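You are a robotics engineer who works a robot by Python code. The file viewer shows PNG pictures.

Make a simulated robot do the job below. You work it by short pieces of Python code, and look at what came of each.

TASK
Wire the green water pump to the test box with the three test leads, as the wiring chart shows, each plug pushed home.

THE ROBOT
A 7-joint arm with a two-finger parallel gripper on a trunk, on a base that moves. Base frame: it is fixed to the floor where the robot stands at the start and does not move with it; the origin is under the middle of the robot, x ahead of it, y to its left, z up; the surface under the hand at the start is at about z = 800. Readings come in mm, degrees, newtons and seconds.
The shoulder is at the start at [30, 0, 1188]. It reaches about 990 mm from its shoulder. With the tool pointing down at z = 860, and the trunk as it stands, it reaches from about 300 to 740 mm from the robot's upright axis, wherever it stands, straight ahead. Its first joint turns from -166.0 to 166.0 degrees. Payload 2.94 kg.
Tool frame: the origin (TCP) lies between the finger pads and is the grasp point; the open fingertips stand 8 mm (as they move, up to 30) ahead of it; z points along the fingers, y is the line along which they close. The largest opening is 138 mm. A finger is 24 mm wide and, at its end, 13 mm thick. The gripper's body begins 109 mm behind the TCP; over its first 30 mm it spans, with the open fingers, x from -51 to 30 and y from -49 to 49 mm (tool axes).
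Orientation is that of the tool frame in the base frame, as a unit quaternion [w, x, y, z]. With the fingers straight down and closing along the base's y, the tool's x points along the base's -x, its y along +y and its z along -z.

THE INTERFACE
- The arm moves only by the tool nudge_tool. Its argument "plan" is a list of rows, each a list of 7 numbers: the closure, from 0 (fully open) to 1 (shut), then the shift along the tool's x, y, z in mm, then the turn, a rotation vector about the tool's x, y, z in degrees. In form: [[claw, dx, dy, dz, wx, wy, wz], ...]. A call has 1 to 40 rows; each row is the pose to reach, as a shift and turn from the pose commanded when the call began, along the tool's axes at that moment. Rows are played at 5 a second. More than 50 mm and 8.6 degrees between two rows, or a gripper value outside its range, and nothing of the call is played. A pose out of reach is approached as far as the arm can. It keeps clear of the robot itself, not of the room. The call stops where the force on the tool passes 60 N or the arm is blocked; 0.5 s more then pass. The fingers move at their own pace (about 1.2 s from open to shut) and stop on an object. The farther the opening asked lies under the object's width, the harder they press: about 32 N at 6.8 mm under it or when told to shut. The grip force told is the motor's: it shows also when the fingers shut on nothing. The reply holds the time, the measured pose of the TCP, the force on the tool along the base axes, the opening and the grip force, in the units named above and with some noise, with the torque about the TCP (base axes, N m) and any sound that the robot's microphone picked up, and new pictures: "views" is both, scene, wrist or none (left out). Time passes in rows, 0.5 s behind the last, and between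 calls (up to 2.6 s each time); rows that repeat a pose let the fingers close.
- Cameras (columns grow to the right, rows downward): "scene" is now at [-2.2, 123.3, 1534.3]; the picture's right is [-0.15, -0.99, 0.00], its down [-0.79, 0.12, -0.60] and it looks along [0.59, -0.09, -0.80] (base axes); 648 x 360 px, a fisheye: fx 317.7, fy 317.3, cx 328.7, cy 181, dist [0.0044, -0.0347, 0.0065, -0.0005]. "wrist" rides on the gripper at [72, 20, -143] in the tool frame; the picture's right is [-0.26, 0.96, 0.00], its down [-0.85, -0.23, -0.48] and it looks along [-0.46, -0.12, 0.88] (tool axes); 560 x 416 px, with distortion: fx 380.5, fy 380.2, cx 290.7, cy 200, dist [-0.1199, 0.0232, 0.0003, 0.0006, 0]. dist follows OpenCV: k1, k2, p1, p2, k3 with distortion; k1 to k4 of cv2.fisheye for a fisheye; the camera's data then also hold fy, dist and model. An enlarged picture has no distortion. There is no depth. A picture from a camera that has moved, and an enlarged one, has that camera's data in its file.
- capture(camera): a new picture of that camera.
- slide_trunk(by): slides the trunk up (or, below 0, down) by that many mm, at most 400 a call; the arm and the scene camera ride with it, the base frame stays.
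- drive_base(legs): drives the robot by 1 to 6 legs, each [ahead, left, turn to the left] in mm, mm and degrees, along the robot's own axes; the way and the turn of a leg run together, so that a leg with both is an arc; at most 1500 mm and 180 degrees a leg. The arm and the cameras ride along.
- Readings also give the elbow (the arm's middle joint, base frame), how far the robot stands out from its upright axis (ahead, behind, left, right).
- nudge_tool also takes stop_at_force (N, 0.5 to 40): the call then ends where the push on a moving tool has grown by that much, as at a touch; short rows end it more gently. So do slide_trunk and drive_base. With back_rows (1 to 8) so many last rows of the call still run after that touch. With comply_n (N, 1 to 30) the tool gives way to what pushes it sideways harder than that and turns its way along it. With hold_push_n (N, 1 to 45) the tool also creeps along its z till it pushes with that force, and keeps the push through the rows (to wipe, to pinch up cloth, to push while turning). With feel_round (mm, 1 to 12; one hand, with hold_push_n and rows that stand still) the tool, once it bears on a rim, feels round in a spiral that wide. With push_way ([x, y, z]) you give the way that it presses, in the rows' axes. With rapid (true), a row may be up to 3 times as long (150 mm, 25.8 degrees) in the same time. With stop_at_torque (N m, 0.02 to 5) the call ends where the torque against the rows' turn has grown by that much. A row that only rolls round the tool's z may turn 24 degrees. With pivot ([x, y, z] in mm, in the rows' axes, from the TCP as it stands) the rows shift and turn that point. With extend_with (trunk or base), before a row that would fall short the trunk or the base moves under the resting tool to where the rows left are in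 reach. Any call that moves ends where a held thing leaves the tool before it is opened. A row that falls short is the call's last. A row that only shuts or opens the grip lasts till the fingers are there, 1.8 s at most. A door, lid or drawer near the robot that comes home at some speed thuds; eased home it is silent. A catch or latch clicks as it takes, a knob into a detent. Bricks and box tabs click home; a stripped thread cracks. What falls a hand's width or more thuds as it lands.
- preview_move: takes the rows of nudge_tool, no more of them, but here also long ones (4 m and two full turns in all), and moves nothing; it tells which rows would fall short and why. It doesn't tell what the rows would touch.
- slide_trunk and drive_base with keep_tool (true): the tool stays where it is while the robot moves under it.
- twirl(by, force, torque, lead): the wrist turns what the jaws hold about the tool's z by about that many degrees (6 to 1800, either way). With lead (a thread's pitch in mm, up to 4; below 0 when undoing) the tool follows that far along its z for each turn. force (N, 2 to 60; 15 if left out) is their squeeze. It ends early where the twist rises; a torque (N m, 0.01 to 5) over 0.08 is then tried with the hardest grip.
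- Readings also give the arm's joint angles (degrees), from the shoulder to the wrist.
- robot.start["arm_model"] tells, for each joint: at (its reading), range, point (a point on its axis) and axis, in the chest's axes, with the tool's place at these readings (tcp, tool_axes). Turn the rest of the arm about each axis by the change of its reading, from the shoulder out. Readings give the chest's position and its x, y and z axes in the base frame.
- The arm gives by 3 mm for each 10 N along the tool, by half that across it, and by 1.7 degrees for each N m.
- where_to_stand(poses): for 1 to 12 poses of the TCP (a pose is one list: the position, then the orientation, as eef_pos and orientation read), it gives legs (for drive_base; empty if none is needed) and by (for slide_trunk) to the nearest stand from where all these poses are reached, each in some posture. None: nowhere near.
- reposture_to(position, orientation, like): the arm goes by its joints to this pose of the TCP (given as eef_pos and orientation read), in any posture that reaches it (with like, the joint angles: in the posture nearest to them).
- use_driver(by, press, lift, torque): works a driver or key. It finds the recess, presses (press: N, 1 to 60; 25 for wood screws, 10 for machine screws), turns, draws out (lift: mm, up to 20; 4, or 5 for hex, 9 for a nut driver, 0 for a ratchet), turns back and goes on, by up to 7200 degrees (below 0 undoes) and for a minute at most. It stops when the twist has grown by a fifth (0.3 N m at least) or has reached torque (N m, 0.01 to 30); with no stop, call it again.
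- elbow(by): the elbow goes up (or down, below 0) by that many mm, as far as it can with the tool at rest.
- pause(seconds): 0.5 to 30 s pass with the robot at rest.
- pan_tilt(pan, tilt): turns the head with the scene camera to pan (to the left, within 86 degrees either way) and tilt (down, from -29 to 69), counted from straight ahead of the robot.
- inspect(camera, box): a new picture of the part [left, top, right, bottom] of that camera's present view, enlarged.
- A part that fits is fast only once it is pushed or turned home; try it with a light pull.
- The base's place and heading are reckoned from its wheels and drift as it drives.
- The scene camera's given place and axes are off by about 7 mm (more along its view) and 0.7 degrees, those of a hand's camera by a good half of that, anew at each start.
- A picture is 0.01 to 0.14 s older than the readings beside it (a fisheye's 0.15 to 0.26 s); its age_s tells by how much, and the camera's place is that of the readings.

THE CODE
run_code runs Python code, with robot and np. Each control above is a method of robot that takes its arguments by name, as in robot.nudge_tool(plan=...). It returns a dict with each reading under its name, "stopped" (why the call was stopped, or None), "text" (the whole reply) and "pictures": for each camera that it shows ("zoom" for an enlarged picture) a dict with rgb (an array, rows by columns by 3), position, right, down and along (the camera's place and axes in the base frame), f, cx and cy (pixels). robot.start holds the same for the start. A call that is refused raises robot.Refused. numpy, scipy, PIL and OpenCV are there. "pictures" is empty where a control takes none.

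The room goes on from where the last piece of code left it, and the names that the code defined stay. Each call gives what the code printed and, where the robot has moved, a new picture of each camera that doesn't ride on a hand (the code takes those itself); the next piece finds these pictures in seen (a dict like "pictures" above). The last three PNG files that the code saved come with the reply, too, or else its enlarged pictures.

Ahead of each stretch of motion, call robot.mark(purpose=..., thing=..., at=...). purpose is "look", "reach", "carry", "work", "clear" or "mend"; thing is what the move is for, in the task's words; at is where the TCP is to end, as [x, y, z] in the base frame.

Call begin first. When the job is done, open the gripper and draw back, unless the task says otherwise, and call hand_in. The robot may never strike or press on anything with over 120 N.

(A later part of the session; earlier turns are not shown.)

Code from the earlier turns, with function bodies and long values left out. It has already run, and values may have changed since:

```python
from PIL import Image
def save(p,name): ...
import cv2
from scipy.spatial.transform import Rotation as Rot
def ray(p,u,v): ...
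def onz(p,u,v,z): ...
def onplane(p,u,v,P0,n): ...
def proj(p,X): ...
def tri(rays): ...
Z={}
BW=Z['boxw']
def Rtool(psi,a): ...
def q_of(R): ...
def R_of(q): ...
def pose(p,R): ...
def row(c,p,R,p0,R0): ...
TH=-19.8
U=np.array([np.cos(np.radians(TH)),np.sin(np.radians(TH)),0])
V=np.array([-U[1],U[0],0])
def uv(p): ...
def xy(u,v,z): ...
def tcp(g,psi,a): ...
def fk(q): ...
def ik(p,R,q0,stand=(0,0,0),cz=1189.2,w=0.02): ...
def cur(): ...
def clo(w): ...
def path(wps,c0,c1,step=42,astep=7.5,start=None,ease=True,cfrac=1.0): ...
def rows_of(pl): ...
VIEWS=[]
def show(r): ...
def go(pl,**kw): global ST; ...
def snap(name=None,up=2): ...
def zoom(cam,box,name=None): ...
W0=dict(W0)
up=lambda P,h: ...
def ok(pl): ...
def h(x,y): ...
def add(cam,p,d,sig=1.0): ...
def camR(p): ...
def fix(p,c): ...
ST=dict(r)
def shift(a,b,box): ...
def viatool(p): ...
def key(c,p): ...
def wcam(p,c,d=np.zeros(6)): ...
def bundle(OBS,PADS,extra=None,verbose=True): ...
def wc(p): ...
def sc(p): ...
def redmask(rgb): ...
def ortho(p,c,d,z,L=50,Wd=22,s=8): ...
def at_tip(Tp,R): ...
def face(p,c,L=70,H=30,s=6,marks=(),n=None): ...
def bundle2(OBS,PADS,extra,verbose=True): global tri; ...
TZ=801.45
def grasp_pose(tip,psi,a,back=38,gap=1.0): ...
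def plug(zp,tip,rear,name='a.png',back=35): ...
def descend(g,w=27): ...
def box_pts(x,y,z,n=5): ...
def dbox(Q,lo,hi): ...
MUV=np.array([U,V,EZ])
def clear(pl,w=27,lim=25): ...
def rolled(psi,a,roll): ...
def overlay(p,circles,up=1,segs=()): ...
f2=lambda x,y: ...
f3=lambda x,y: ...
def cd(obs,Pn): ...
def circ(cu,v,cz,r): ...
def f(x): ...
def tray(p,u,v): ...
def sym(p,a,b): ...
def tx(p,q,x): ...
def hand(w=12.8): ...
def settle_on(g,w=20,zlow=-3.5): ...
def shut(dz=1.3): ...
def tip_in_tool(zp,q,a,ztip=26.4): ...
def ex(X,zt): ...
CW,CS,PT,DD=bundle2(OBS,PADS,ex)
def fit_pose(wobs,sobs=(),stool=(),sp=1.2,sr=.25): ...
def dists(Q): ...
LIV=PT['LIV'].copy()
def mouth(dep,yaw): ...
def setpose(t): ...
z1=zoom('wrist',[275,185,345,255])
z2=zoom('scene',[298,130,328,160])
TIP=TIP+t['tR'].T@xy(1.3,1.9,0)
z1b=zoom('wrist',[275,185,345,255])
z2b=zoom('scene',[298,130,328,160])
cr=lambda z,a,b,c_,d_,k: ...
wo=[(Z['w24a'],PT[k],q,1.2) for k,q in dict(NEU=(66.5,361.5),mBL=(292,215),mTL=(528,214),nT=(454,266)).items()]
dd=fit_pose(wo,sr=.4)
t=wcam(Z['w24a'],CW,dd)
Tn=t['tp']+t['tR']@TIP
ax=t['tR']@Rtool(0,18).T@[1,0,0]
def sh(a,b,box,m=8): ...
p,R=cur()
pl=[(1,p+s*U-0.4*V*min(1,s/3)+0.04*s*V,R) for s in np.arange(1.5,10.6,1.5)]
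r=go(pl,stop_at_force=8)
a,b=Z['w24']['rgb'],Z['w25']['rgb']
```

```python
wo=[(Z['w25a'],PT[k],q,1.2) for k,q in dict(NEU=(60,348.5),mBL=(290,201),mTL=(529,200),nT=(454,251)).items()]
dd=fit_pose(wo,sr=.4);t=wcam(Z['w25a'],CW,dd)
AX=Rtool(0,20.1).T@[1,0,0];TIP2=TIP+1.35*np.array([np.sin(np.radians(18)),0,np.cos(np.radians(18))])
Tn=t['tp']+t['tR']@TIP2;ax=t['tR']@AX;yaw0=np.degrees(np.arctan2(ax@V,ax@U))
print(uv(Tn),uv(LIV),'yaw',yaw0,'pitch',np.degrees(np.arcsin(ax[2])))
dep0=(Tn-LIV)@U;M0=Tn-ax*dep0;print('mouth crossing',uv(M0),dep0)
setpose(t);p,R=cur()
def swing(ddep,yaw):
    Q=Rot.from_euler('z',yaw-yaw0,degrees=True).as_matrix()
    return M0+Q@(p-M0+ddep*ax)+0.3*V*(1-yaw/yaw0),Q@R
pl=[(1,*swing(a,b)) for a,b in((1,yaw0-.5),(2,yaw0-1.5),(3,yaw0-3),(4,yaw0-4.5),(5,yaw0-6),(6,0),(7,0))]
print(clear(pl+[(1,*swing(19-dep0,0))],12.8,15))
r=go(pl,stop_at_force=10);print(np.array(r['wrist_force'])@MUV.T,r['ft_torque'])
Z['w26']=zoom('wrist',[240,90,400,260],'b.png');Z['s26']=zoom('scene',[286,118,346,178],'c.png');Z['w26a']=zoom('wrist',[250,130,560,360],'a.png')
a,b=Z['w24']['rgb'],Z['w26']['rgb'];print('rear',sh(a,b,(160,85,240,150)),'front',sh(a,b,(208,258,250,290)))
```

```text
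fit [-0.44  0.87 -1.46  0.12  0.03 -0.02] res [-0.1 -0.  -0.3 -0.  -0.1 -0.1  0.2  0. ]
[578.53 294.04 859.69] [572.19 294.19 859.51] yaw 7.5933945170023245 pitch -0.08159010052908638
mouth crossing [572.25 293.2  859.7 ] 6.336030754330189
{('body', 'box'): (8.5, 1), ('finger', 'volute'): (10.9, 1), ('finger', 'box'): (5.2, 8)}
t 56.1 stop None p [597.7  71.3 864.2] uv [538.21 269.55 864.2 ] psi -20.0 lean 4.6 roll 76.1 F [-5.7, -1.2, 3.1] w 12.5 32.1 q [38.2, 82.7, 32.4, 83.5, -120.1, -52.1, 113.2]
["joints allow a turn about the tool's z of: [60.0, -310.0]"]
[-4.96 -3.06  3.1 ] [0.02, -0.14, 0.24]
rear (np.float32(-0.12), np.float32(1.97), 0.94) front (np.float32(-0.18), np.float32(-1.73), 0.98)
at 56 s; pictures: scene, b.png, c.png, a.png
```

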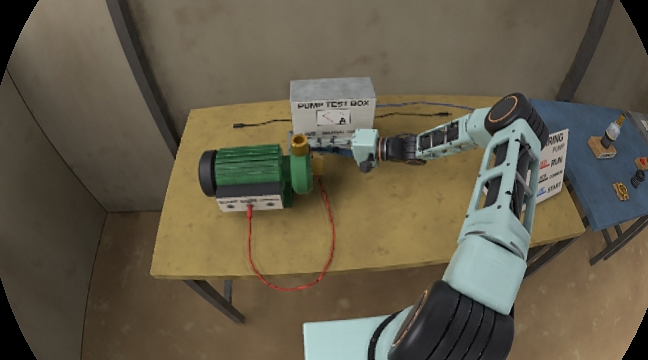

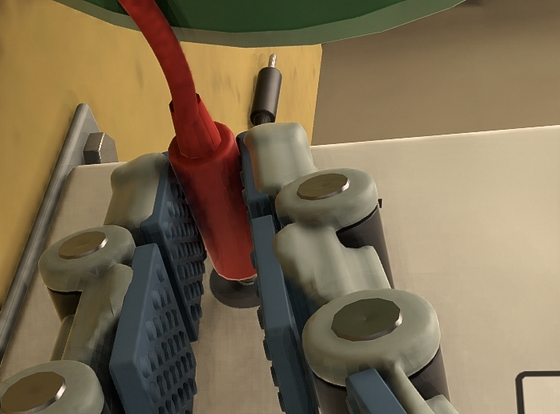

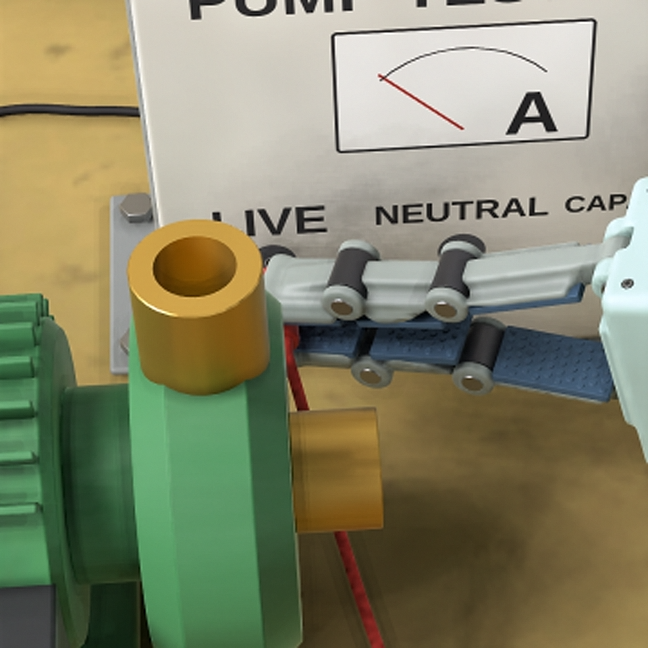

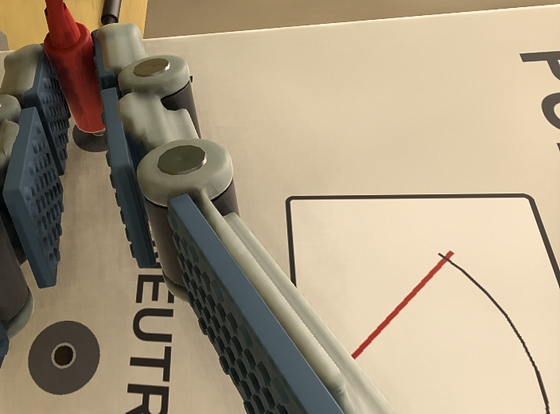

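```python
wo=[(Z['w26a'],PT[k],q,1.2) for k,q in dict(NEU=(63.5,355.5),mBL=(288,198),mTL=(529,196),nT=(451,253)).items()]
dd=fit_pose(wo,sr=.4);t=wcam(Z['w26a'],CW,dd)
AX=Rtool(0,21.6).T@[1,0,0];TIP3=TIP+2.3*np.array([np.sin(np.radians(18)),0,np.cos(np.radians(18))])
Tn=t['tp']+t['tR']@TIP3;ax=t['tR']@AX
print(uv(Tn),uv(LIV),'yaw',np.degrees(np.arctan2(ax@V,ax@U)),'pitch',np.degrees(np.arcsin(ax[2])))
p,R=cur()
pl=[(1,p+s*U+min(1,s/3)*xy(0,-.6,1.2),R) for s in np.arange(1.5,13.6,1.5)]
r=go(pl,stop_at_force=16);print(np.array(r['wrist_force'])@MUV.T,r['ft_torque'])
Z['w27']=zoom('wrist',[240,90,400,260],'b.png');Z['s27']=zoom('scene',[286,118,366,198],'c.png');Z['w27a']=zoom('wrist',[250,130,560,360],'a.png')
a,b=Z['w24']['rgb'],Z['w27']['rgb'];print('rear',sh(a,b,(160,85,240,150)),'front',sh(a,b,(208,258,250,290)))
```

```text
fit [-0.44 -0.09  1.21  0.06 -0.09 -0.03] res [-0.3  0.2  0.2 -0.2 -0.5  0.5  0.7 -0.5]
[582.9  293.64 859.74] [572.19 294.19 859.51] yaw 1.851217970285629 pitch -0.5098134047453128
t 58.1 stop None p [603.5  69.  865.3] uv [544.45 269.35 865.3 ] psi -20.1 lean 4.4 roll 76.2 F [-18.7, 2.6, 3.4] w 12.5 31.7 q [36.8, 83.1, 31.6, 80.8, -120.6, -53.6, 115.3]
["joints allow a turn about the tool's z of: [60.0, -310.0]", 'heard: snap']
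[-18.48  -3.89   3.4 ] [0.06, -0.12, 0.38]
rear (np.float32(0.09), np.float32(1.12), 0.96) front (np.float32(-3.83), np.float32(0.2), 0.89)
at 58 s; pictures: scene, b.png, c.png, a.png
```

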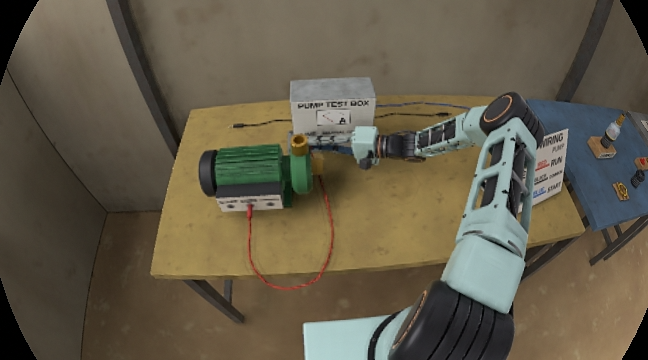

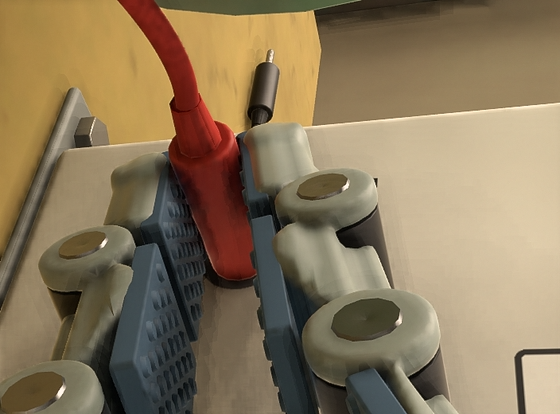

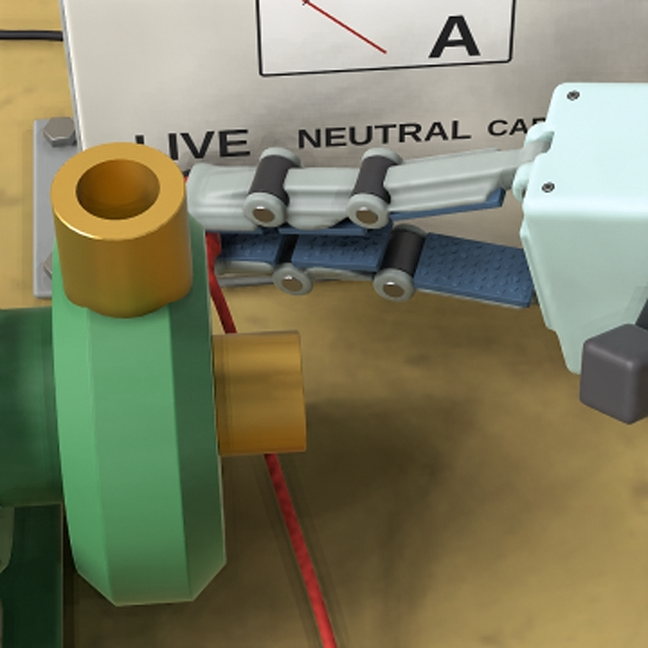

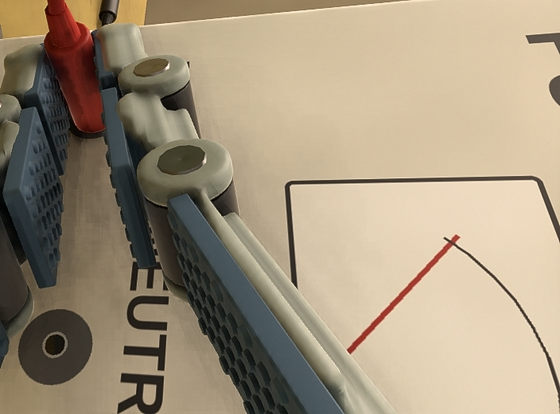

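```python
p,R=cur()
robot.mark(purpose='work',thing='light pull on the red plug in LIVE',at=[float(v) for v in p-0.5*U])
r=go([(1,p-s*U+min(1,s/6)*xy(0,-.8,1.0),R) for s in (3.5,7,9.8,9.8,9.8)]);print(np.array(r['wrist_force'])@MUV.T)
Z['w28']=zoom('wrist',[240,90,400,260],'b.png')
print(sh(Z['w27']['rgb'],Z['w28']['rgb'],(208,258,250,295)),shift(Z['w27']['rgb'],Z['w28']['rgb'],(50,70,120,170)))
```

```text
t 59.2 stop None p [604.2  70.2 865.4] uv [544.7  270.72 865.4 ] psi -21.2 lean 4.4 roll 75.9 F [0.4, 0.2, 0.7] w 12.5 32.2 q [37.5, 82.6, 32.1, 82.8, -119.3, -52.2, 113.6]
['mean force: [-0.12, -0.19, -0.24]', "joints allow a turn about the tool's z of: [60.0, -310.0]"]
[0.31 0.32 0.7 ]
(np.float32(-0.07), np.float32(0.17), 0.98) (np.float32(-0.4319191), np.float32(-2.1710434), 0.9653734564781189)
at 59 s; pictures: scene, b.png
```

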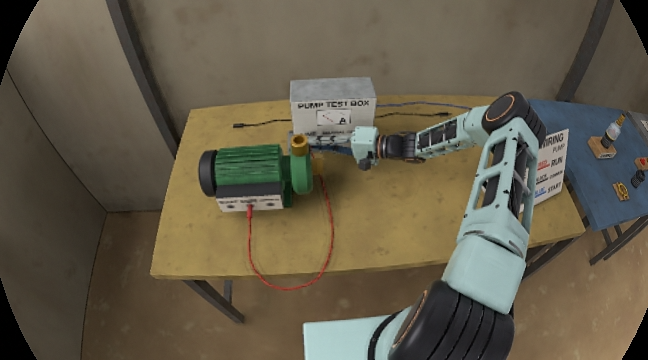

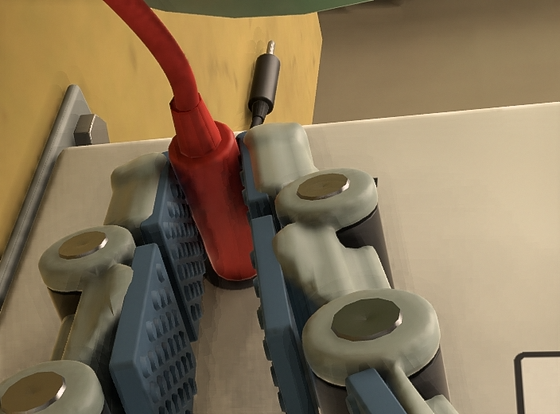

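```python
p,R=cur()
r=go([(1,p-s*U,R) for s in (1.8,1.8,1.8)]);print(np.array(r['wrist_force'])@MUV.T)
Z['w29']=zoom('wrist',[240,90,400,260],'b.png')
print(sh(Z['w27']['rgb'],Z['w29']['rgb'],(208,258,250,295)),shift(Z['w28']['rgb'],Z['w29']['rgb'],(50,70,120,170)))
S3=robot.capture(camera='scene')['pictures']['scene']
zl=zoom('scene',[230,190,360,320],'c.png')
```

```text
t 60.0 stop None p [604.1  70.2 865.5] uv [544.61 270.68 865.5 ] psi -20.4 lean 4.7 roll 75.9 F [4.8, -1.0, -0.6] w 12.5 32.3 q [37.8, 82.5, 32.2, 83.3, -118.9, -51.8, 113.0]
['mean force: [4.51, -0.87, -0.16]', "joints allow a turn about the tool's z of: [60.0, -310.0]"]
[ 4.85  0.69 -0.6 ]
(np.float32(-0.02), np.float32(0.02), 0.99) (np.float32(-0.7081299), np.float32(-1.6652985), 0.9760818481445312)
at 60 s; pictures: scene, b.png, c.png
```

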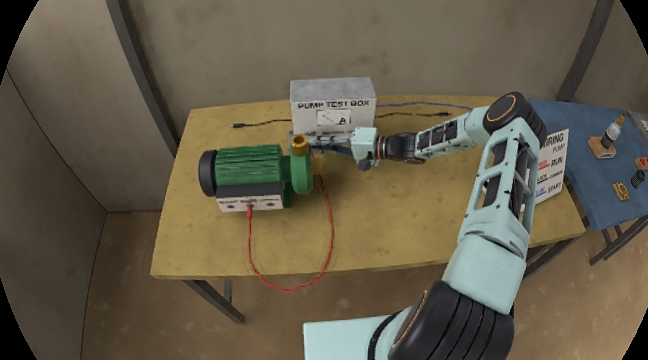

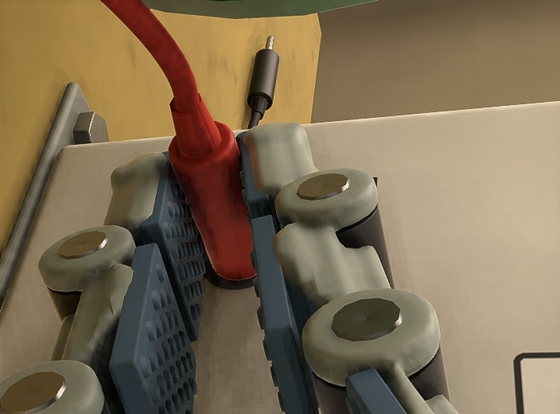

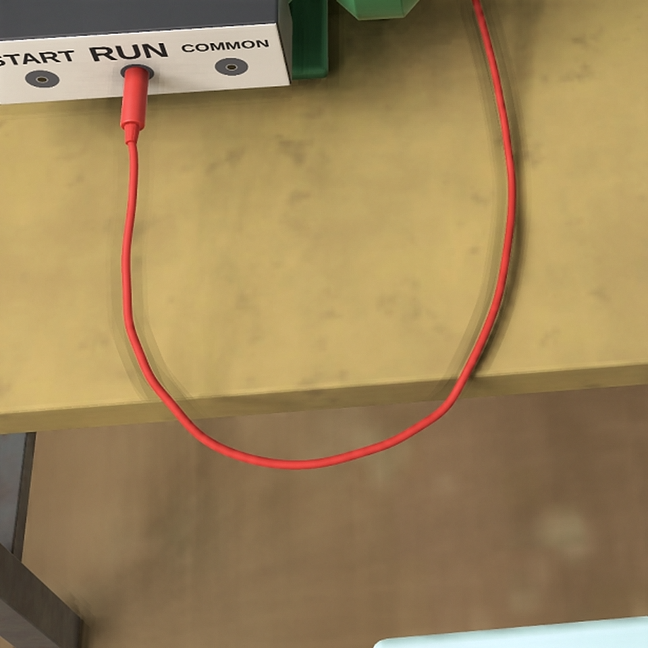

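```python
BW['tp'],BW['tR']=W0['tp'],W0['tR']
cb=wcam(BW,CW)
off=PT['topBR']-onz(cb,250,366,PT['topBR'][2]);off2=PT['boltB']-onz(cb,127,171,811);print('stand offsets',uv(off),uv(off2))
blueRear=onz(cb,203,335,TZ+6.5)+off;print('blue barrel rear',uv(blueRear),uv(onz(cb,232,339,TZ+6.5)+off),uv(onz(cb,187,332,TZ+6.5)+off))
print('black L',uv(onz(sc(Z['blkL2']),243,340,TZ+6.5)),uv(onz(sc(Z['blkL2']),389,332,TZ+6.5)))
c=fix(zl,CS)
print('loop',[uv(onz(c,*q,795)) for q in((160,392),(300,466),(450,405),(475,370))],'edge',uv(onz(c,60,408,TZ)),uv(onz(c,600,367,TZ)))
x0,y0,hd=ST['robot x, y, heading'];Rb=Rot.from_euler('z',hd,degrees=True).as_matrix();print(uv([x0,y0,0]),hd)
rb=lambda x,y,z:Rb@[x,y,0]+[x0,y0,z]
for yy in (100,140,180,220):
    pl=path([(rb(450,0,1000),Rtool(hd,10)),(rb(400,yy,900),Rtool(hd,-25)),(rb(300,yy,800),Rtool(hd,-65))],1,1,step=140,astep=30,ease=False)
    xs=list(range(200,-1,-15));n=len(pl)
    pl+=[(1,rb(x,yy,800),Rtool(hd,-65)) for x in xs]
    t_=robot.preview_move(plan=rows_of(pl))['text'];print(yy,n,t_[:150])
print(list(zip(range(n+1,n+15),xs)))
```

```text
stand offsets [ 0.1  -0.48  0.  ] [ 1.21  0.63 -3.73]
blue barrel rear [800.95 188.77 807.95] [802.91 213.01 807.95] [799.08 175.24 807.95]
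black L [710.89 567.88 807.95] [711.05 506.1  807.95]
loop [array([196.17, 441.01, 795.  ]), array([152.37, 367.58, 795.  ]), array([177.85, 289.88, 795.  ]), array([195.5 , 275.65, 795.  ])] edge [189.21 490.56 801.45] [189.76 210.25 801.45]
[-76.83 149.94   0.  ] -19.4
100 6 would fall short: row 12, 13, 14, 15, 16, 17, 18, 19, 20 (row 12: the arm would meet the robot's body; short by 9.0 mm and 0.0 degrees; the last pose 
140 6 would fall short: row 12, 13, 14, 15, 16, 17, 18, 19, 20 (row 12: the arm would meet the robot's body; short by 9.0 mm and 0.0 degrees; the last pose 
180 6 would fall short: row 13, 14, 15, 16, 17, 18, 19, 20 (row 13: the arm would meet the robot's body; short by 5.0 mm and 0.0 degrees; the last pose is i
220 6 every row is in reach
[(7, 200), (8, 185), (9, 170), (10, 155), (11, 140), (12, 125), (13, 110), (14, 95), (15, 80), (16, 65), (17, 50), (18, 35), (19, 20), (20, 5)]
at 60 s; pictures: scene
```

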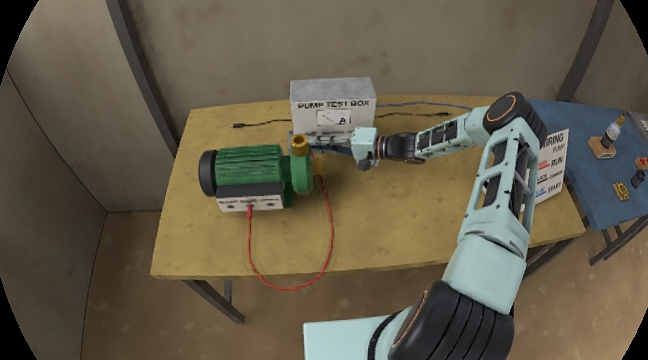

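```python
SH=xy(147,0,0)
p,R=cur()
ret=[(p-45*R[:,2]-4*U,R),(xy(470,170,960),rolled(-15,16,45)),(xy(470,260,1065),rolled(15,12,0))]
plr=path(ret,clo(26),clo(32),step=140,astep=24,ease=False)
TBL=xy(711,567.9,TZ+6.5);gB=grasp_pose(TBL,TH+90,10,back=38,gap=0)
TIP10=np.array([-35.7,0,29.5])
def preins(S,R,gap=22): return S-gap*U-R@TIP10,R
for roll in (0,-12):
    route=[(gB[0]+xy(0,-25,80),gB[1]),gB,(xy(711,490,920),gB[1]),(xy(700,320,1090),Rtool(66,10)),(xy(650,110,1120),Rtool(55,10)),(xy(500,110,1080),Rtool(30,10)),(xy(410,260,1040),Rtool(5,10)),(xy(325,370,975),rolled(-14,10,roll/2)),preins(PT['COM'],rolled(TH,10,roll)),preins(PT['COM'],rolled(TH,10,roll),-19)]
    pl=path([(a-SH,b) for a,b in route],.8,.8,step=90,astep=18,ease=False,start=ret[-1])
    print(roll,len(plr),len(pl),robot.preview_move(plan=rows_of(plr+pl))['text'])
q=np.array([0,30,0,100,0,40,0.])
for i,(c_,p_,R_) in enumerate(pl):
    q,e=ik(p_,R_,q,ST['robot x, y, heading']);print(len(plr)+i+1,np.round(uv(p_+SH)),np.round(q),round(e,1))
```

```text
0 4 18 would fall short: row 20, 21, 22 (row 20: the arm would meet the robot's body; short by 11.0 mm and 1.0 degrees; another posture of the arm reaches the last pose; with extend_with the robot looks for a place from which the rows are in reach)
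-12 4 18 would fall short: row 20, 21, 22 (row 20: the arm would meet the robot's body; short by 22.0 mm and 3.0 degrees; another posture of the arm reaches the last pose; with extend_with the robot looks for a place from which the rows are in reach)
5 [ 653.  339. 1045.] [ -5.  34.  16.  90.  -4.  47. -28.] 0.0
6 [ 685.  413. 1006.] [-10.  47.  18.  74.  -8.  52. -37.] 0.0
7 [707. 476. 948.] [-15.  62.  20.  56. -11.  58. -50.] 0.0
8 [711. 515. 873.] [-20.  76.  21.  40. -13.  62. -59.] 0.0
9 [711. 510. 874.] [-19.  75.  21.  42. -13.  61. -59.] 0.0
10 [711. 469. 954.] [-14.  63.  22.  52. -12.  63. -60.] 0.0
11 [ 708.  414. 1024.] [ -8.  54.  23.  59. -10.  66. -62.] 0.0
12 [ 703.  345. 1080.] [ -1.  46.  24.  64.  -8.  69. -66.] 0.0
13 [ 695.  259. 1103.] [  8.  40.  24.  70.  -6.  69. -71.] 0.0
14 [ 685.  171. 1115.] [ 17.  37.  23.  74.  -4.  69. -76.] 0.0
15 [ 635.  106. 1119.] [ 25.  28.  21.  87.   0.  65. -78.] 0.0
16 [ 549.   99. 1098.] [ 29.  15.  19. 109.   6.  53. -73.] 0.0
17 [ 479.  135. 1070.] [ 27.   5.  19. 127.   9.  42. -57.] 0.0
18 [ 437.  212. 1053.] [ 20.  -0.  26. 136.   8.  35. -31.] 0.0
19 [ 392.  286. 1030.] [ 11.  -1.  37. 142.  -4.  29.   9.] 0.0
20 [342. 350. 995.] [-14.   8.  35. 142. -30.  30.  64.] 0.0
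21 [304. 391. 926.] [-39.  24.  24. 138. -48.  31. 101.] 0.0
22 [332. 404. 884.] [-42.  35.  19. 130. -52.  33. 105.] 0.0
at 60 s; pictures: scene
```

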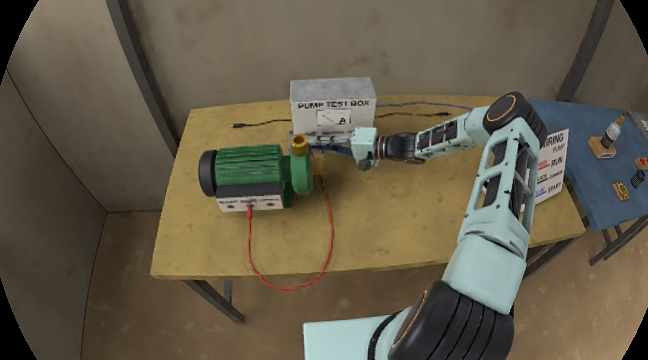

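```python
for a,SHv,dz in ((10,0,45),(5,15,0),(5,15,45),(0,30,45),(10,-15,45)):
    S_=xy(147,SHv,dz)
    gB=grasp_pose(TBL,TH+90,a,back=38,gap=0);tp_=Rtool(0,a).T@np.array([40.4,0,-22.5])
    pi=lambda S,gap:(S-gap*U-Rtool(TH,a)@tp_,Rtool(TH,a))
    route=[(gB[0]+xy(0,-25,80),gB[1]),gB,(xy(711,490,920),gB[1]),(xy(700,320,1090),Rtool(66,a)),(xy(650,110,1120),Rtool(55,a)),(xy(520,110,1080),Rtool(30,a)),(xy(430,260,1040),Rtool(5,a)),(xy(335,375,965),Rtool(-14,a)),pi(PT['COM'],22),pi(PT['COM'],-19)]
    pl=path([(x-S_,b) for x,b in route],.8,.8,step=60,astep=12,ease=False,start=ret[-1])
    print(a,SHv,dz,len(plr)+len(pl),robot.preview_move(plan=rows_of(plr+pl))['text'][:170])
```

```text
10 0 45 31 every row is in reach
5 15 0 31 every row is in reach
5 15 45 31 every row is in reach
0 30 45 31 every row is in reach
10 -15 45 32 every row is in reach
at 60 s; pictures: scene
```

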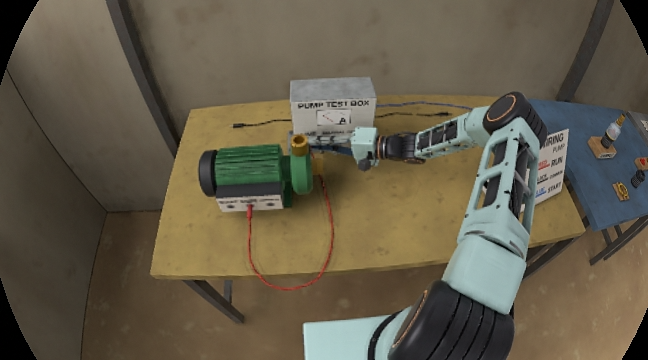

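```python
def test(a,SHu,SHv,which):
    S_=xy(SHu,SHv,0);tp_=Rtool(0,a).T@np.array([40,0,-22.5])
    pi=lambda S,gap:(S-gap*U-Rtool(TH,a)@tp_,Rtool(TH,a))
    if which=='black':
        g=grasp_pose(TBL,TH+90,a,back=38,gap=0)
        route=[(g[0]+xy(0,-25,80),g[1]),g,(xy(711,490,920),g[1]),(xy(700,320,1090),Rtool(66,a)),(xy(650,110,1120),Rtool(55,a)),(xy(520,110,1080),Rtool(30,a)),(xy(430,260,1040),Rtool(5,a)),(xy(335,375,965),Rtool(-14,a)),pi(PT['COM'],22),pi(PT['COM'],-19)]
    else:
        g=grasp_pose(xy(805,241,808),TH+85,a,back=38,gap=0)
        route=[(xy(740,200,1060),g[1]),(g[0]+xy(-10,0,120),g[1]),g,(xy(785,150,980),g[1]),(xy(700,30,1090),Rtool(55,a)),(xy(540,70,1080),Rtool(30,a)),(xy(430,260,1040),Rtool(5,a)),(xy(320,440,975),Rtool(-14,a)),pi(PT['STA'],22),pi(PT['STA'],-19)]
    pl=path([(x-S_,b) for x,b in route],.8,.8,step=60,astep=12,ease=False,start=ret[-1])
    print(which,a,SHu,SHv,len(plr)+len(pl),robot.preview_move(plan=rows_of(plr+pl))['text'][:140])
for which in('black','blue'):
    for a,SHu,SHv in((6,147,5),(6,140,0),(6,152,12),(3,147,5),(8,147,5)): test(a,SHu,SHv,which)
```

```text
black 6 147 5 31 would fall short: row 29 (row 29: the arm would meet the robot's body; short by 33.0 mm and 3.0 degrees; another posture of the arm reaches 
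black 6 140 0 31 every row is in reach
black 6 152 12 31 would fall short: row 29, 30, 31 (row 29: the arm would meet the robot's body; short by 46.0 mm and 5.0 degrees; another posture of the arm 
black 3 147 5 31 every row is in reach
black 8 147 5 31 would fall short: row 29, 30, 31 (row 29: the arm would meet the robot's body; short by 48.0 mm and 5.0 degrees; another posture of the arm 
blue 6 147 5 32 would fall short: row 29, 30, 31, 32 (row 29: the arm would meet the robot's body; short by 56.0 mm and 5.0 degrees; another posture of the 
blue 6 140 0 32 would fall short: row 29, 30, 31, 32 (row 29: the arm would meet the robot's body; short by 55.0 mm and 5.0 degrees; another posture of the 
blue 6 152 12 32 would fall short: row 29, 30, 31, 32 (row 29: the arm would meet the robot's body; short by 56.0 mm and 5.0 degrees; another posture of the 
blue 3 147 5 32 would fall short: row 29, 30, 31, 32 (row 29: the arm would meet the robot's body; short by 48.0 mm and 5.0 degrees; another posture of the 
blue 8 147 5 31 would fall short: row 28, 29, 30, 31 (row 28: the arm would meet the robot's body; short by 59.0 mm and 6.0 degrees; another posture of the
at 60 s; pictures: scene
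```

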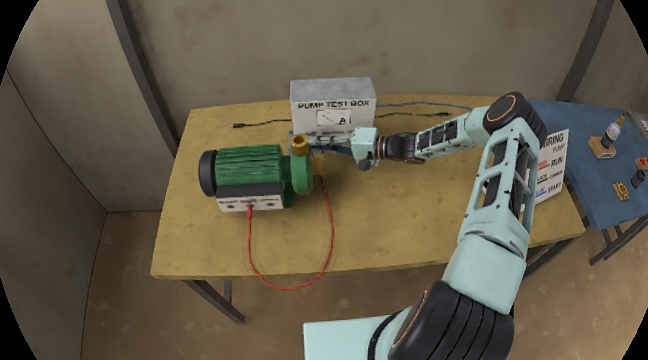

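```python
p,R=cur()
ret=[(p-42*R[:,2]-3*U,R),(xy(480,185,930),rolled(-16,17,55)),(xy(465,205,1020),rolled(0,14,22)),(xy(480,270,1070),rolled(25,10,0))]
pl=[(clo(25),p,R)]+path(ret,clo(25),clo(32),step=34)
print(len(pl),clear(pl,26,25))
robot.mark(purpose='clear',thing='red plug in test box socket LIVE',at=[float(v) for v in ret[-1][0]])
if ok(pl):
    go(pl);snap('a.png');Z['s30']=zoom('scene',[282,105,362,185],'c.png')
```

```text
17 {('body', 'box'): (17.4, 1), ('finger', 'box'): (6.6, 1), ('finger', 'volute'): (18.7, 1)}
t 64.5 stop None p [ 541.7   90.  1072.5] uv [ 479.19  268.17 1072.5 ] psi 24.9 lean 9.8 roll 0.2 F [0.3, 0.1, -0.3] w 32.2 0.1 q [-18.9, 26.3, -12.4, 96.3, -165.1, -51.0, 135.0]
["joints allow a turn about the tool's z of: [70.0, -300.0]"]
at 65 s; pictures: scene, a.png, c.png
```

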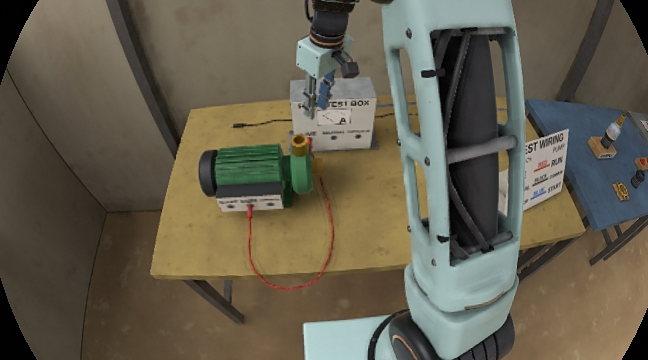

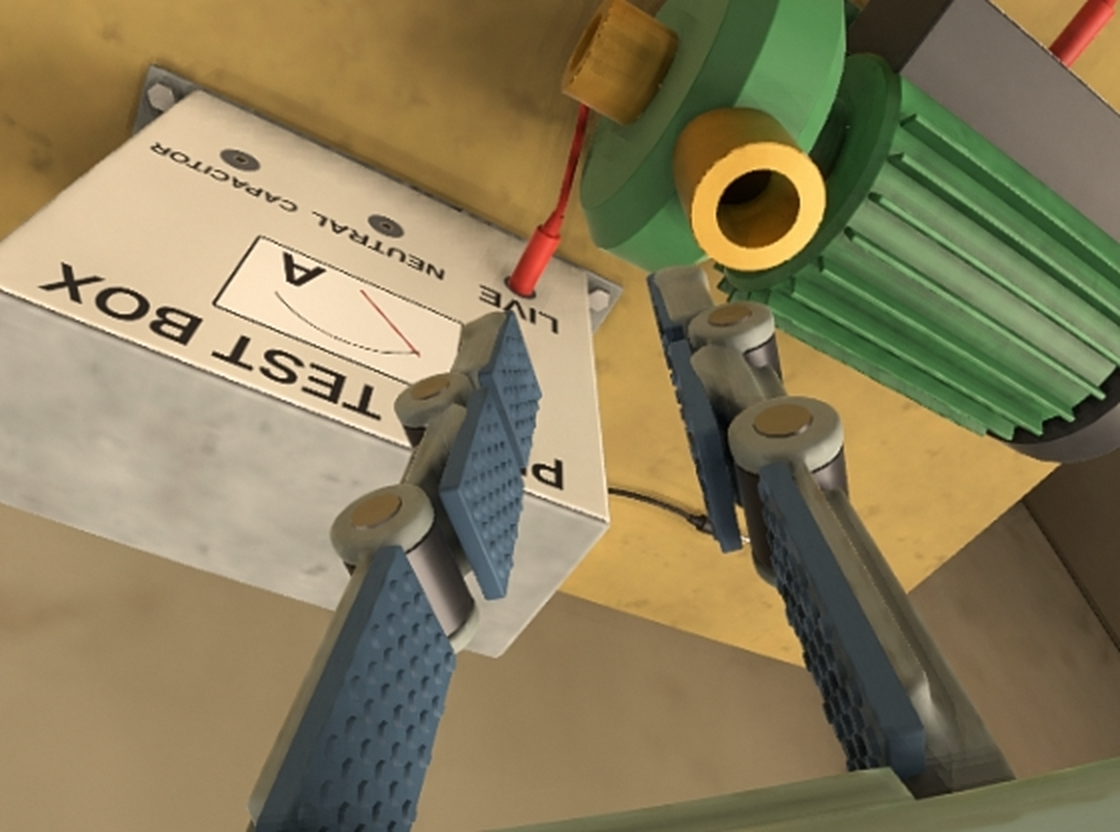

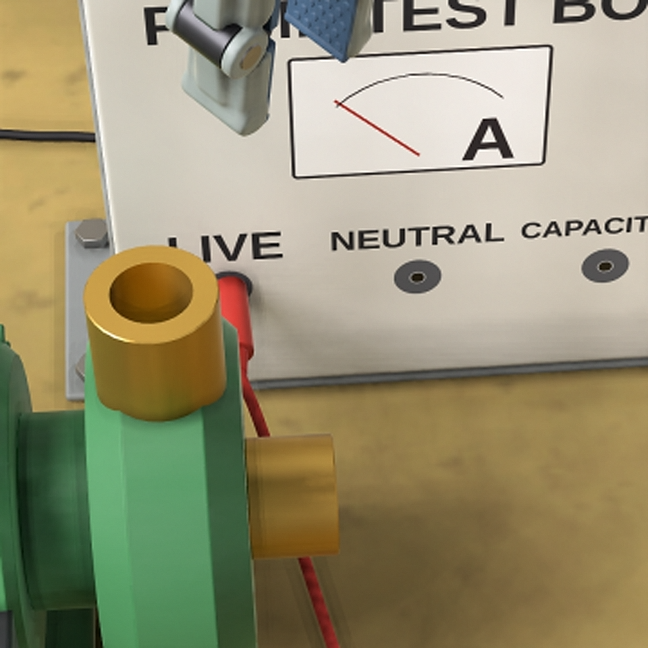

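```python
qn=np.array(ST['joint angles']);stand=ST['robot x, y, heading']
tgt=(xy(520,320,1075),Rtool(45,10))
q1,e=ik(*tgt,np.array([-15,25,0,95,0,50,-40.]),stand);print(q1,e)
Rb=Rot.from_euler('z',stand[2],degrees=True).as_matrix();pl=[]
for f_ in np.linspace(0,1,11):
    a,b,pts=fk(qn+(q1-qn)*f_);pl.append((0,Rb@a+[stand[0],stand[1],1189],Rb@b));print(np.round(uv(pl[-1][1])),end=' ')
print(clear(pl,32,60))
```

```text
[ -8.85  34.62   5.75  81.64   5.33  57.67 -53.6 ] 0.0041501500661011775
[ 480.  270. 1073.] [ 541.  328. 1098.] [ 601.  357. 1136.] [ 654.  355. 1175.] [ 692.  328. 1200.] [ 710.  287. 1205.] [ 705.  249. 1187.] [ 678.  227. 1153.] [ 634.  230. 1114.] [ 579.  263. 1083.] [ 520.  320. 1075.] {('finger', 'box'): (45.0, 10)}
at 65 s; pictures: none, as the robot has not moved
```

```python
tgt=(xy(575,385,1065),Rtool(66,10))
q1,e=ik(*tgt,np.array([-15,35,0,75,0,55,-60.]),stand);print(q1,e);pl=[]
for f_ in np.linspace(0,1,21):
    a,b,pts=fk(qn+(q1-qn)*f_);pl.append((0,Rb@a+[stand[0],stand[1],1189],Rb@b))
cl=clear(pl,32,100);print(cl,max(uv(x[1])[0] for x in pl))
robot.mark(purpose='reach',thing='black test lead, left plug',at=[float(v) for v in xy(711,526,830)])
if min([v[0] for v in cl.values()]+[100])>25:
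    r=robot.reposture_to(position=[float(v) for v in tgt[0]],orientation=[float(v) for v in q_of(tgt[1])],like=[float(v) for v in q1]);ST=dict(r);show(r)
```

```text
[-13.48  50.65   6.48  54.68   4.51  71.13 -69.28] 0.009137628159102818
{('finger', 'box'): (30.3, 20), ('finger', 'outlet'): (60.1, 1), ('finger', 'volute'): (90.6, 1), ('finger', 'wall'): (89.5, 12)} 766.7389047843899
t 69.1 stop None p [ 671.   168.6 1065.5] uv [ 574.22  385.93 1065.5 ] psi 65.6 lean 9.9 roll -0.1 F [0.3, -0.2, -0.8] w 32.2 0.0 q [-13.1, 50.8, 7.7, 54.6, 3.3, 71.0, -68.5]
at 69 s; pictures: scene
```

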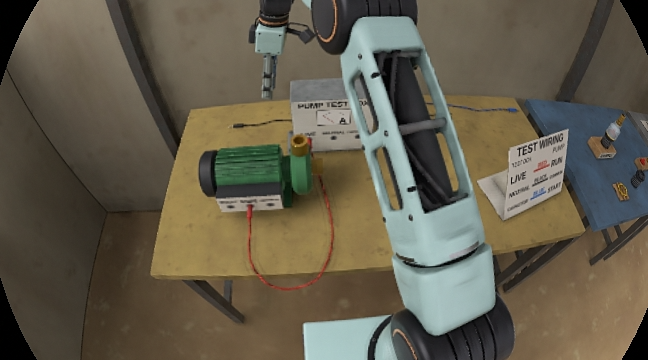

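```python
r=robot.drive_base(legs=[[122,90,0]]);ST=dict(r);show(r);print(r['robot x, y, heading'],uv([*r['robot x, y, heading'][:2],0]))
w=snap('a.png');Z['s31']=zoom('scene',[150,170,410,360],'b.png')
```

```text
t 70.8 stop None p [ 815.8  210.7 1065. ] uv [ 696.2   474.59 1065.  ] psi 65.6 lean 9.9 roll -0.1 F [-0.6, -0.9, 0.3] w 32.2 0.0 q [-13.0, 50.8, 7.8, 54.6, 3.3, 70.9, -68.4]
[123.6, 210.3, -19.6] [ 45.06 239.74   0.  ]
at 71 s; pictures: scene, a.png, b.png
```

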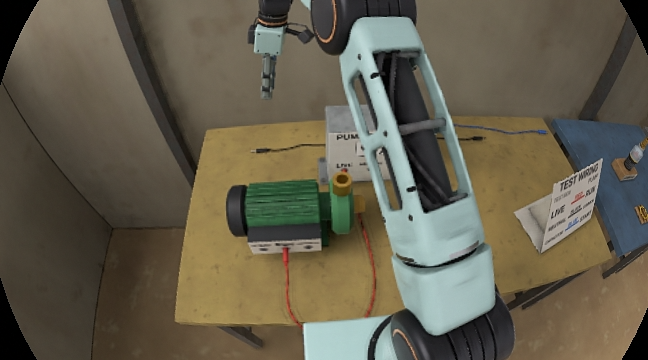

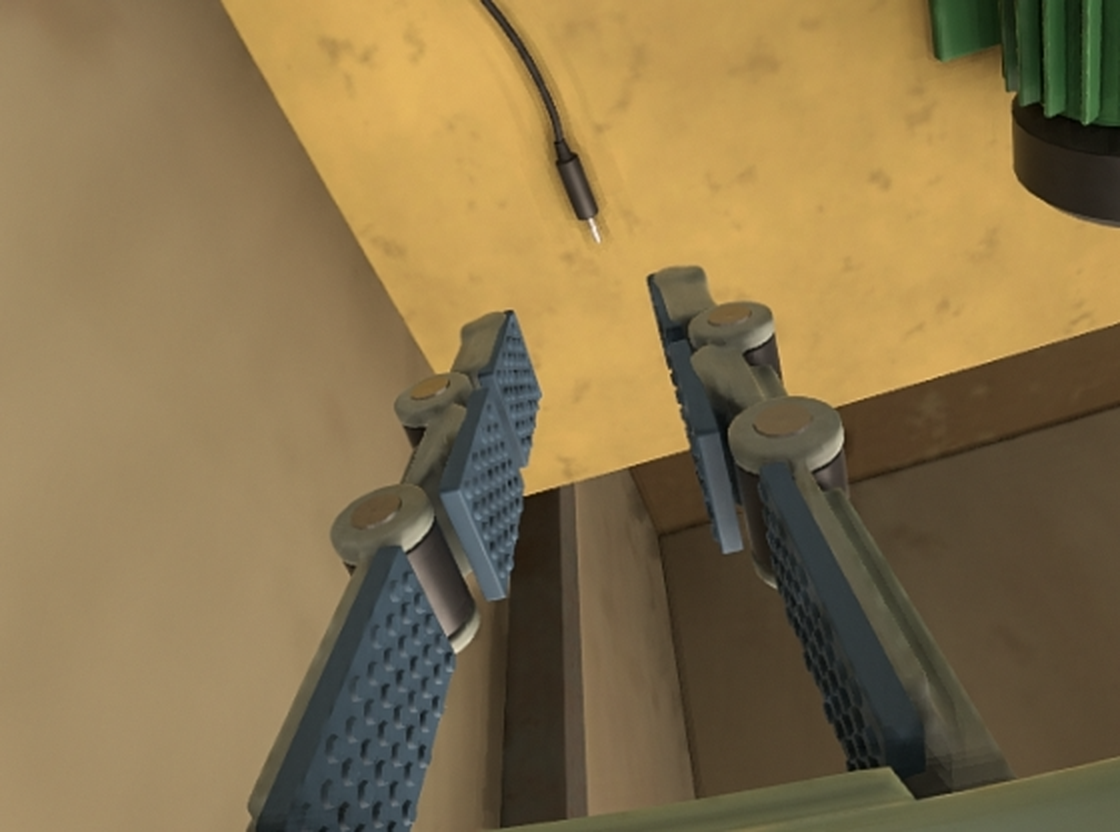

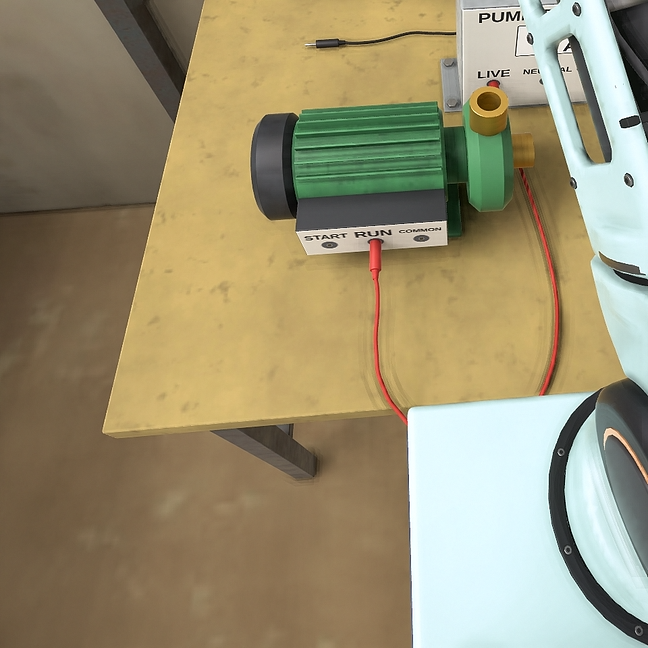

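```python
Z['w31']=zoom('wrist',[245,55,335,125],'b.png')
c=wcam(VIEWS[-1],CW);T=onz(c,*h(600,244),TZ+6.5);Bk=onz(c,*h(561,143),TZ+6.5);d=(T-Bk)/np.linalg.norm(T-Bk);psi=np.degrees(np.arctan2(d[1],d[0]))
print(uv(T),np.linalg.norm(T-Bk),psi)
Image.fromarray(ortho(wcam(Z['w31'],CW),T-37*d,d,TZ+6.5)).save('a.png')
```

```text
[710.83 567.49 807.95] 61.01303409082995 70.52744327739289
at 71 s; pictures: b.png, a.png
```

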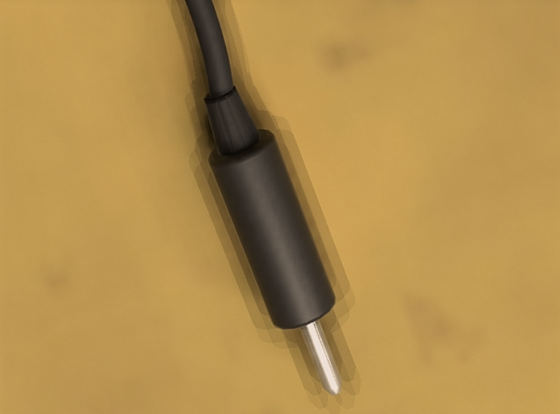

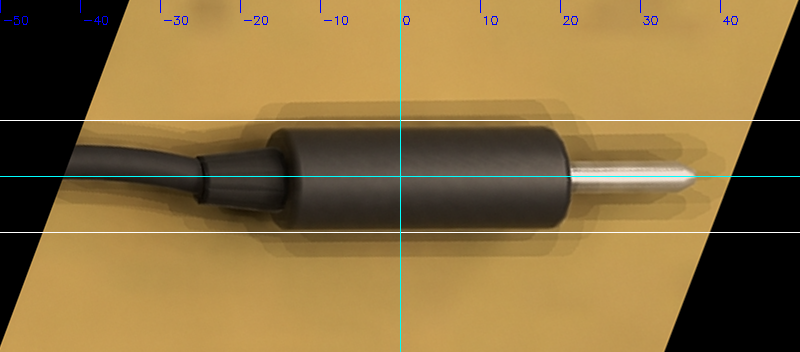

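```python
psi=70.8;d=Rtool(psi,90)[:,2];LEAN=9
gB=grasp_pose(T,psi,LEAN,back=37,gap=0)
robot.mark(purpose='reach',thing='black test lead, left plug',at=[float(v) for v in gB[0]])
pl=path([(gB[0]+xy(0,-4,60),gB[1]),(gB[0]+[0,0,6],gB[1])],clo(32),clo(26),step=32)
print(clear(pl,30,30))
if ok(pl+[(clo(26),*gB)]):
    go(pl);Z['w32']=zoom('wrist',[215,100,405,241],'b.png')
    Image.fromarray(ortho(wcam(Z['w32'],CW),T-37*d,d,TZ+6.5)).save('c.png')
```

```text
{('finger', 'table'): (5.7, 9)}
t 73.2 stop None p [849.1 255.1 837.3] uv [712.49 527.64 837.3 ] psi 70.9 lean 9.0 roll 0.0 F [0.3, 0.4, 0.1] w 26.4 0.0 q [-17.7, 77.0, 8.4, 41.1, 0.4, 59.2, -71.1]
["joints allow a turn about the tool's z of: [260.0, -110.0]"]
at 73 s; pictures: scene, b.png, c.png
```

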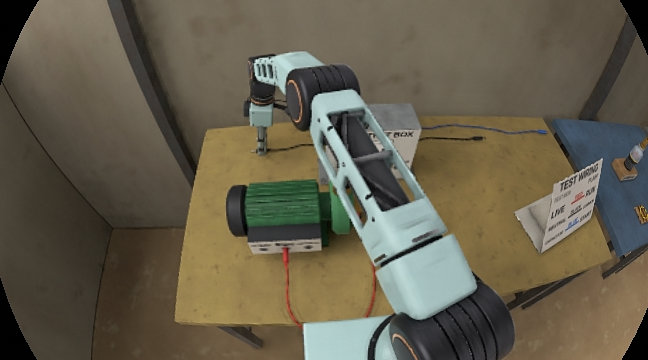

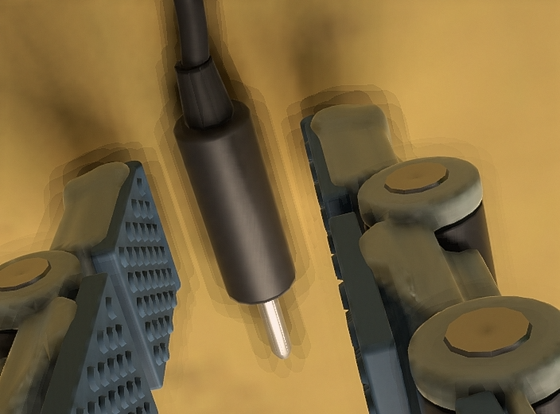

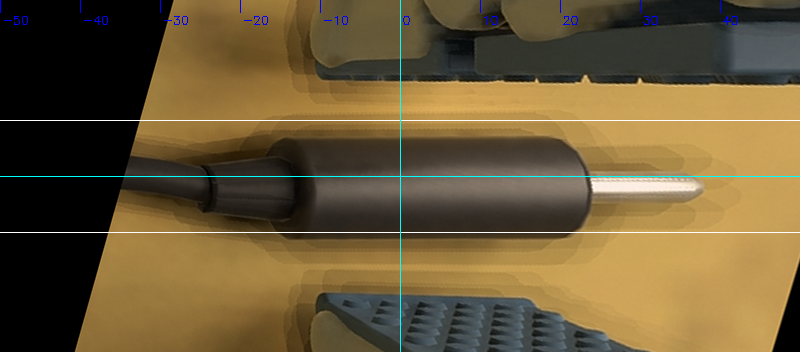

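```python
T2=T+1.0*d-1.5*gB[1][:,1]
g=grasp_pose(T2,psi,LEAN,back=37,gap=0)
r=settle_on(g)
Z['w33']=zoom('wrist',[215,100,405,241],'a.png')
if r['stopped']:
    shut(1.0);Z['w34']=zoom('wrist',[215,100,405,241],'b.png')
```

```text
t 75.0 stop stopped in row 6: the force on the tool changed by as much as was asked; the commanded pose now lies on the row's line, as far along as the tool got p [848.4 256.9 830.1] uv [711.22 529.1  830.1 ] psi 70.9 lean 9.1 roll -0.1 F [0.0, 0.4, -0.1] w 20.0 0.0 q [-17.8, 77.9, 8.4, 40.2, 0.3, 59.1, -71.0]
["joints allow a turn about the tool's z of: [260.0, -110.0]", "stopped in row 6: the force on the tool changed by as much as was asked; the commanded pose now lies on the row's line, as far along as the tool got"]
t 75.6 stop None p [848.3 256.2 829.5] uv [711.36 528.41 829.5 ] psi 70.9 lean 9.1 roll -0.1 F [0.7, -0.8, 0.3] w 13.3 31.5 q [-17.8, 78.0, 8.4, 40.2, 0.3, 59.1, -71.1]
['mean force: [0.21, 0.54, 0.48]', "joints allow a turn about the tool's z of: [260.0, -110.0]"]
at 76 s; pictures: scene, a.png, b.png
```

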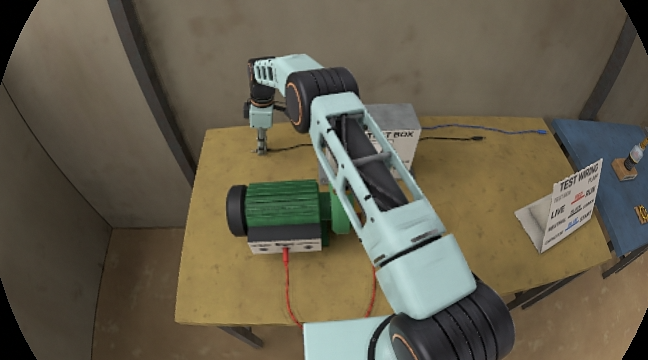

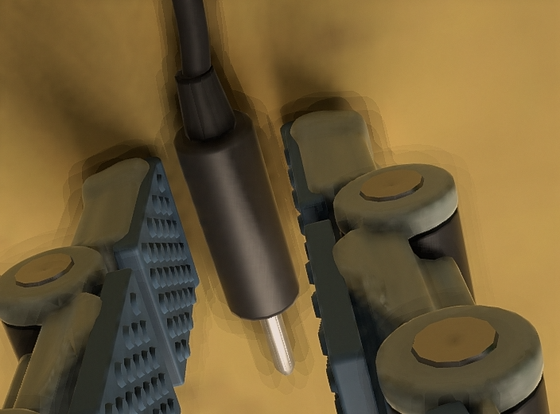

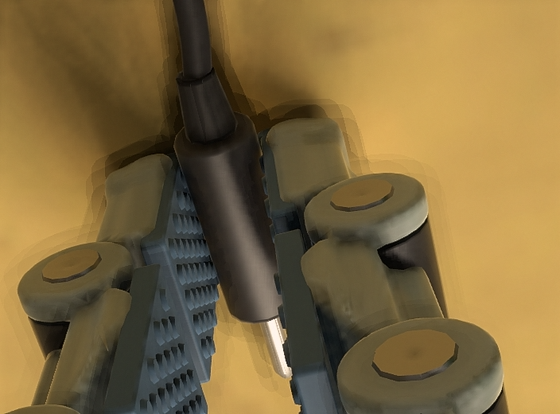

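```python
TIP=tip_in_tool(Z['w34'],(288,377),LEAN,26.6);print(TIP);TIP[1]=0
p,R=cur()
wps=[(p+xy(0,-12,60),R),(xy(708,420,1020),R),(xy(700,280,1130),Rtool(68,LEAN)),(xy(688,135,1170),Rtool(62,LEAN))]
pl=path(wps,1,1,step=34);print(len(pl),clear(pl,13,40))
robot.mark(purpose='carry',thing='black test lead, plug to pump socket COMMON',at=[float(v) for v in at_tip(PT['COM']-22*U,Rtool(TH,LEAN))])
if ok(pl):
    go(pl);snap('a.png');Z['w35']=zoom('wrist',[215,100,405,241],'b.png')
    Image.fromarray(robot.capture(camera='scene')['pictures']['scene']['rgb']).resize((1296,720),Image.LANCZOS).save('c.png')
```

```text
[-34.81   0.32  27.43]
18 {('finger', 'table'): (15.1, 1)}
t 79.7 stop None p [ 692.2 -107.1 1170.4] uv [ 687.56  133.71 1170.4 ] psi 61.9 lean 8.6 roll 0.1 F [-0.7, 0.3, 0.3] w 13.3 31.6 q [17.5, 44.0, 8.2, 49.4, 3.0, 87.4, -93.0]
["joints allow a turn about the tool's z of: [280.0, -90.0]"]
at 80 s; pictures: scene, a.png, b.png, c.png
```

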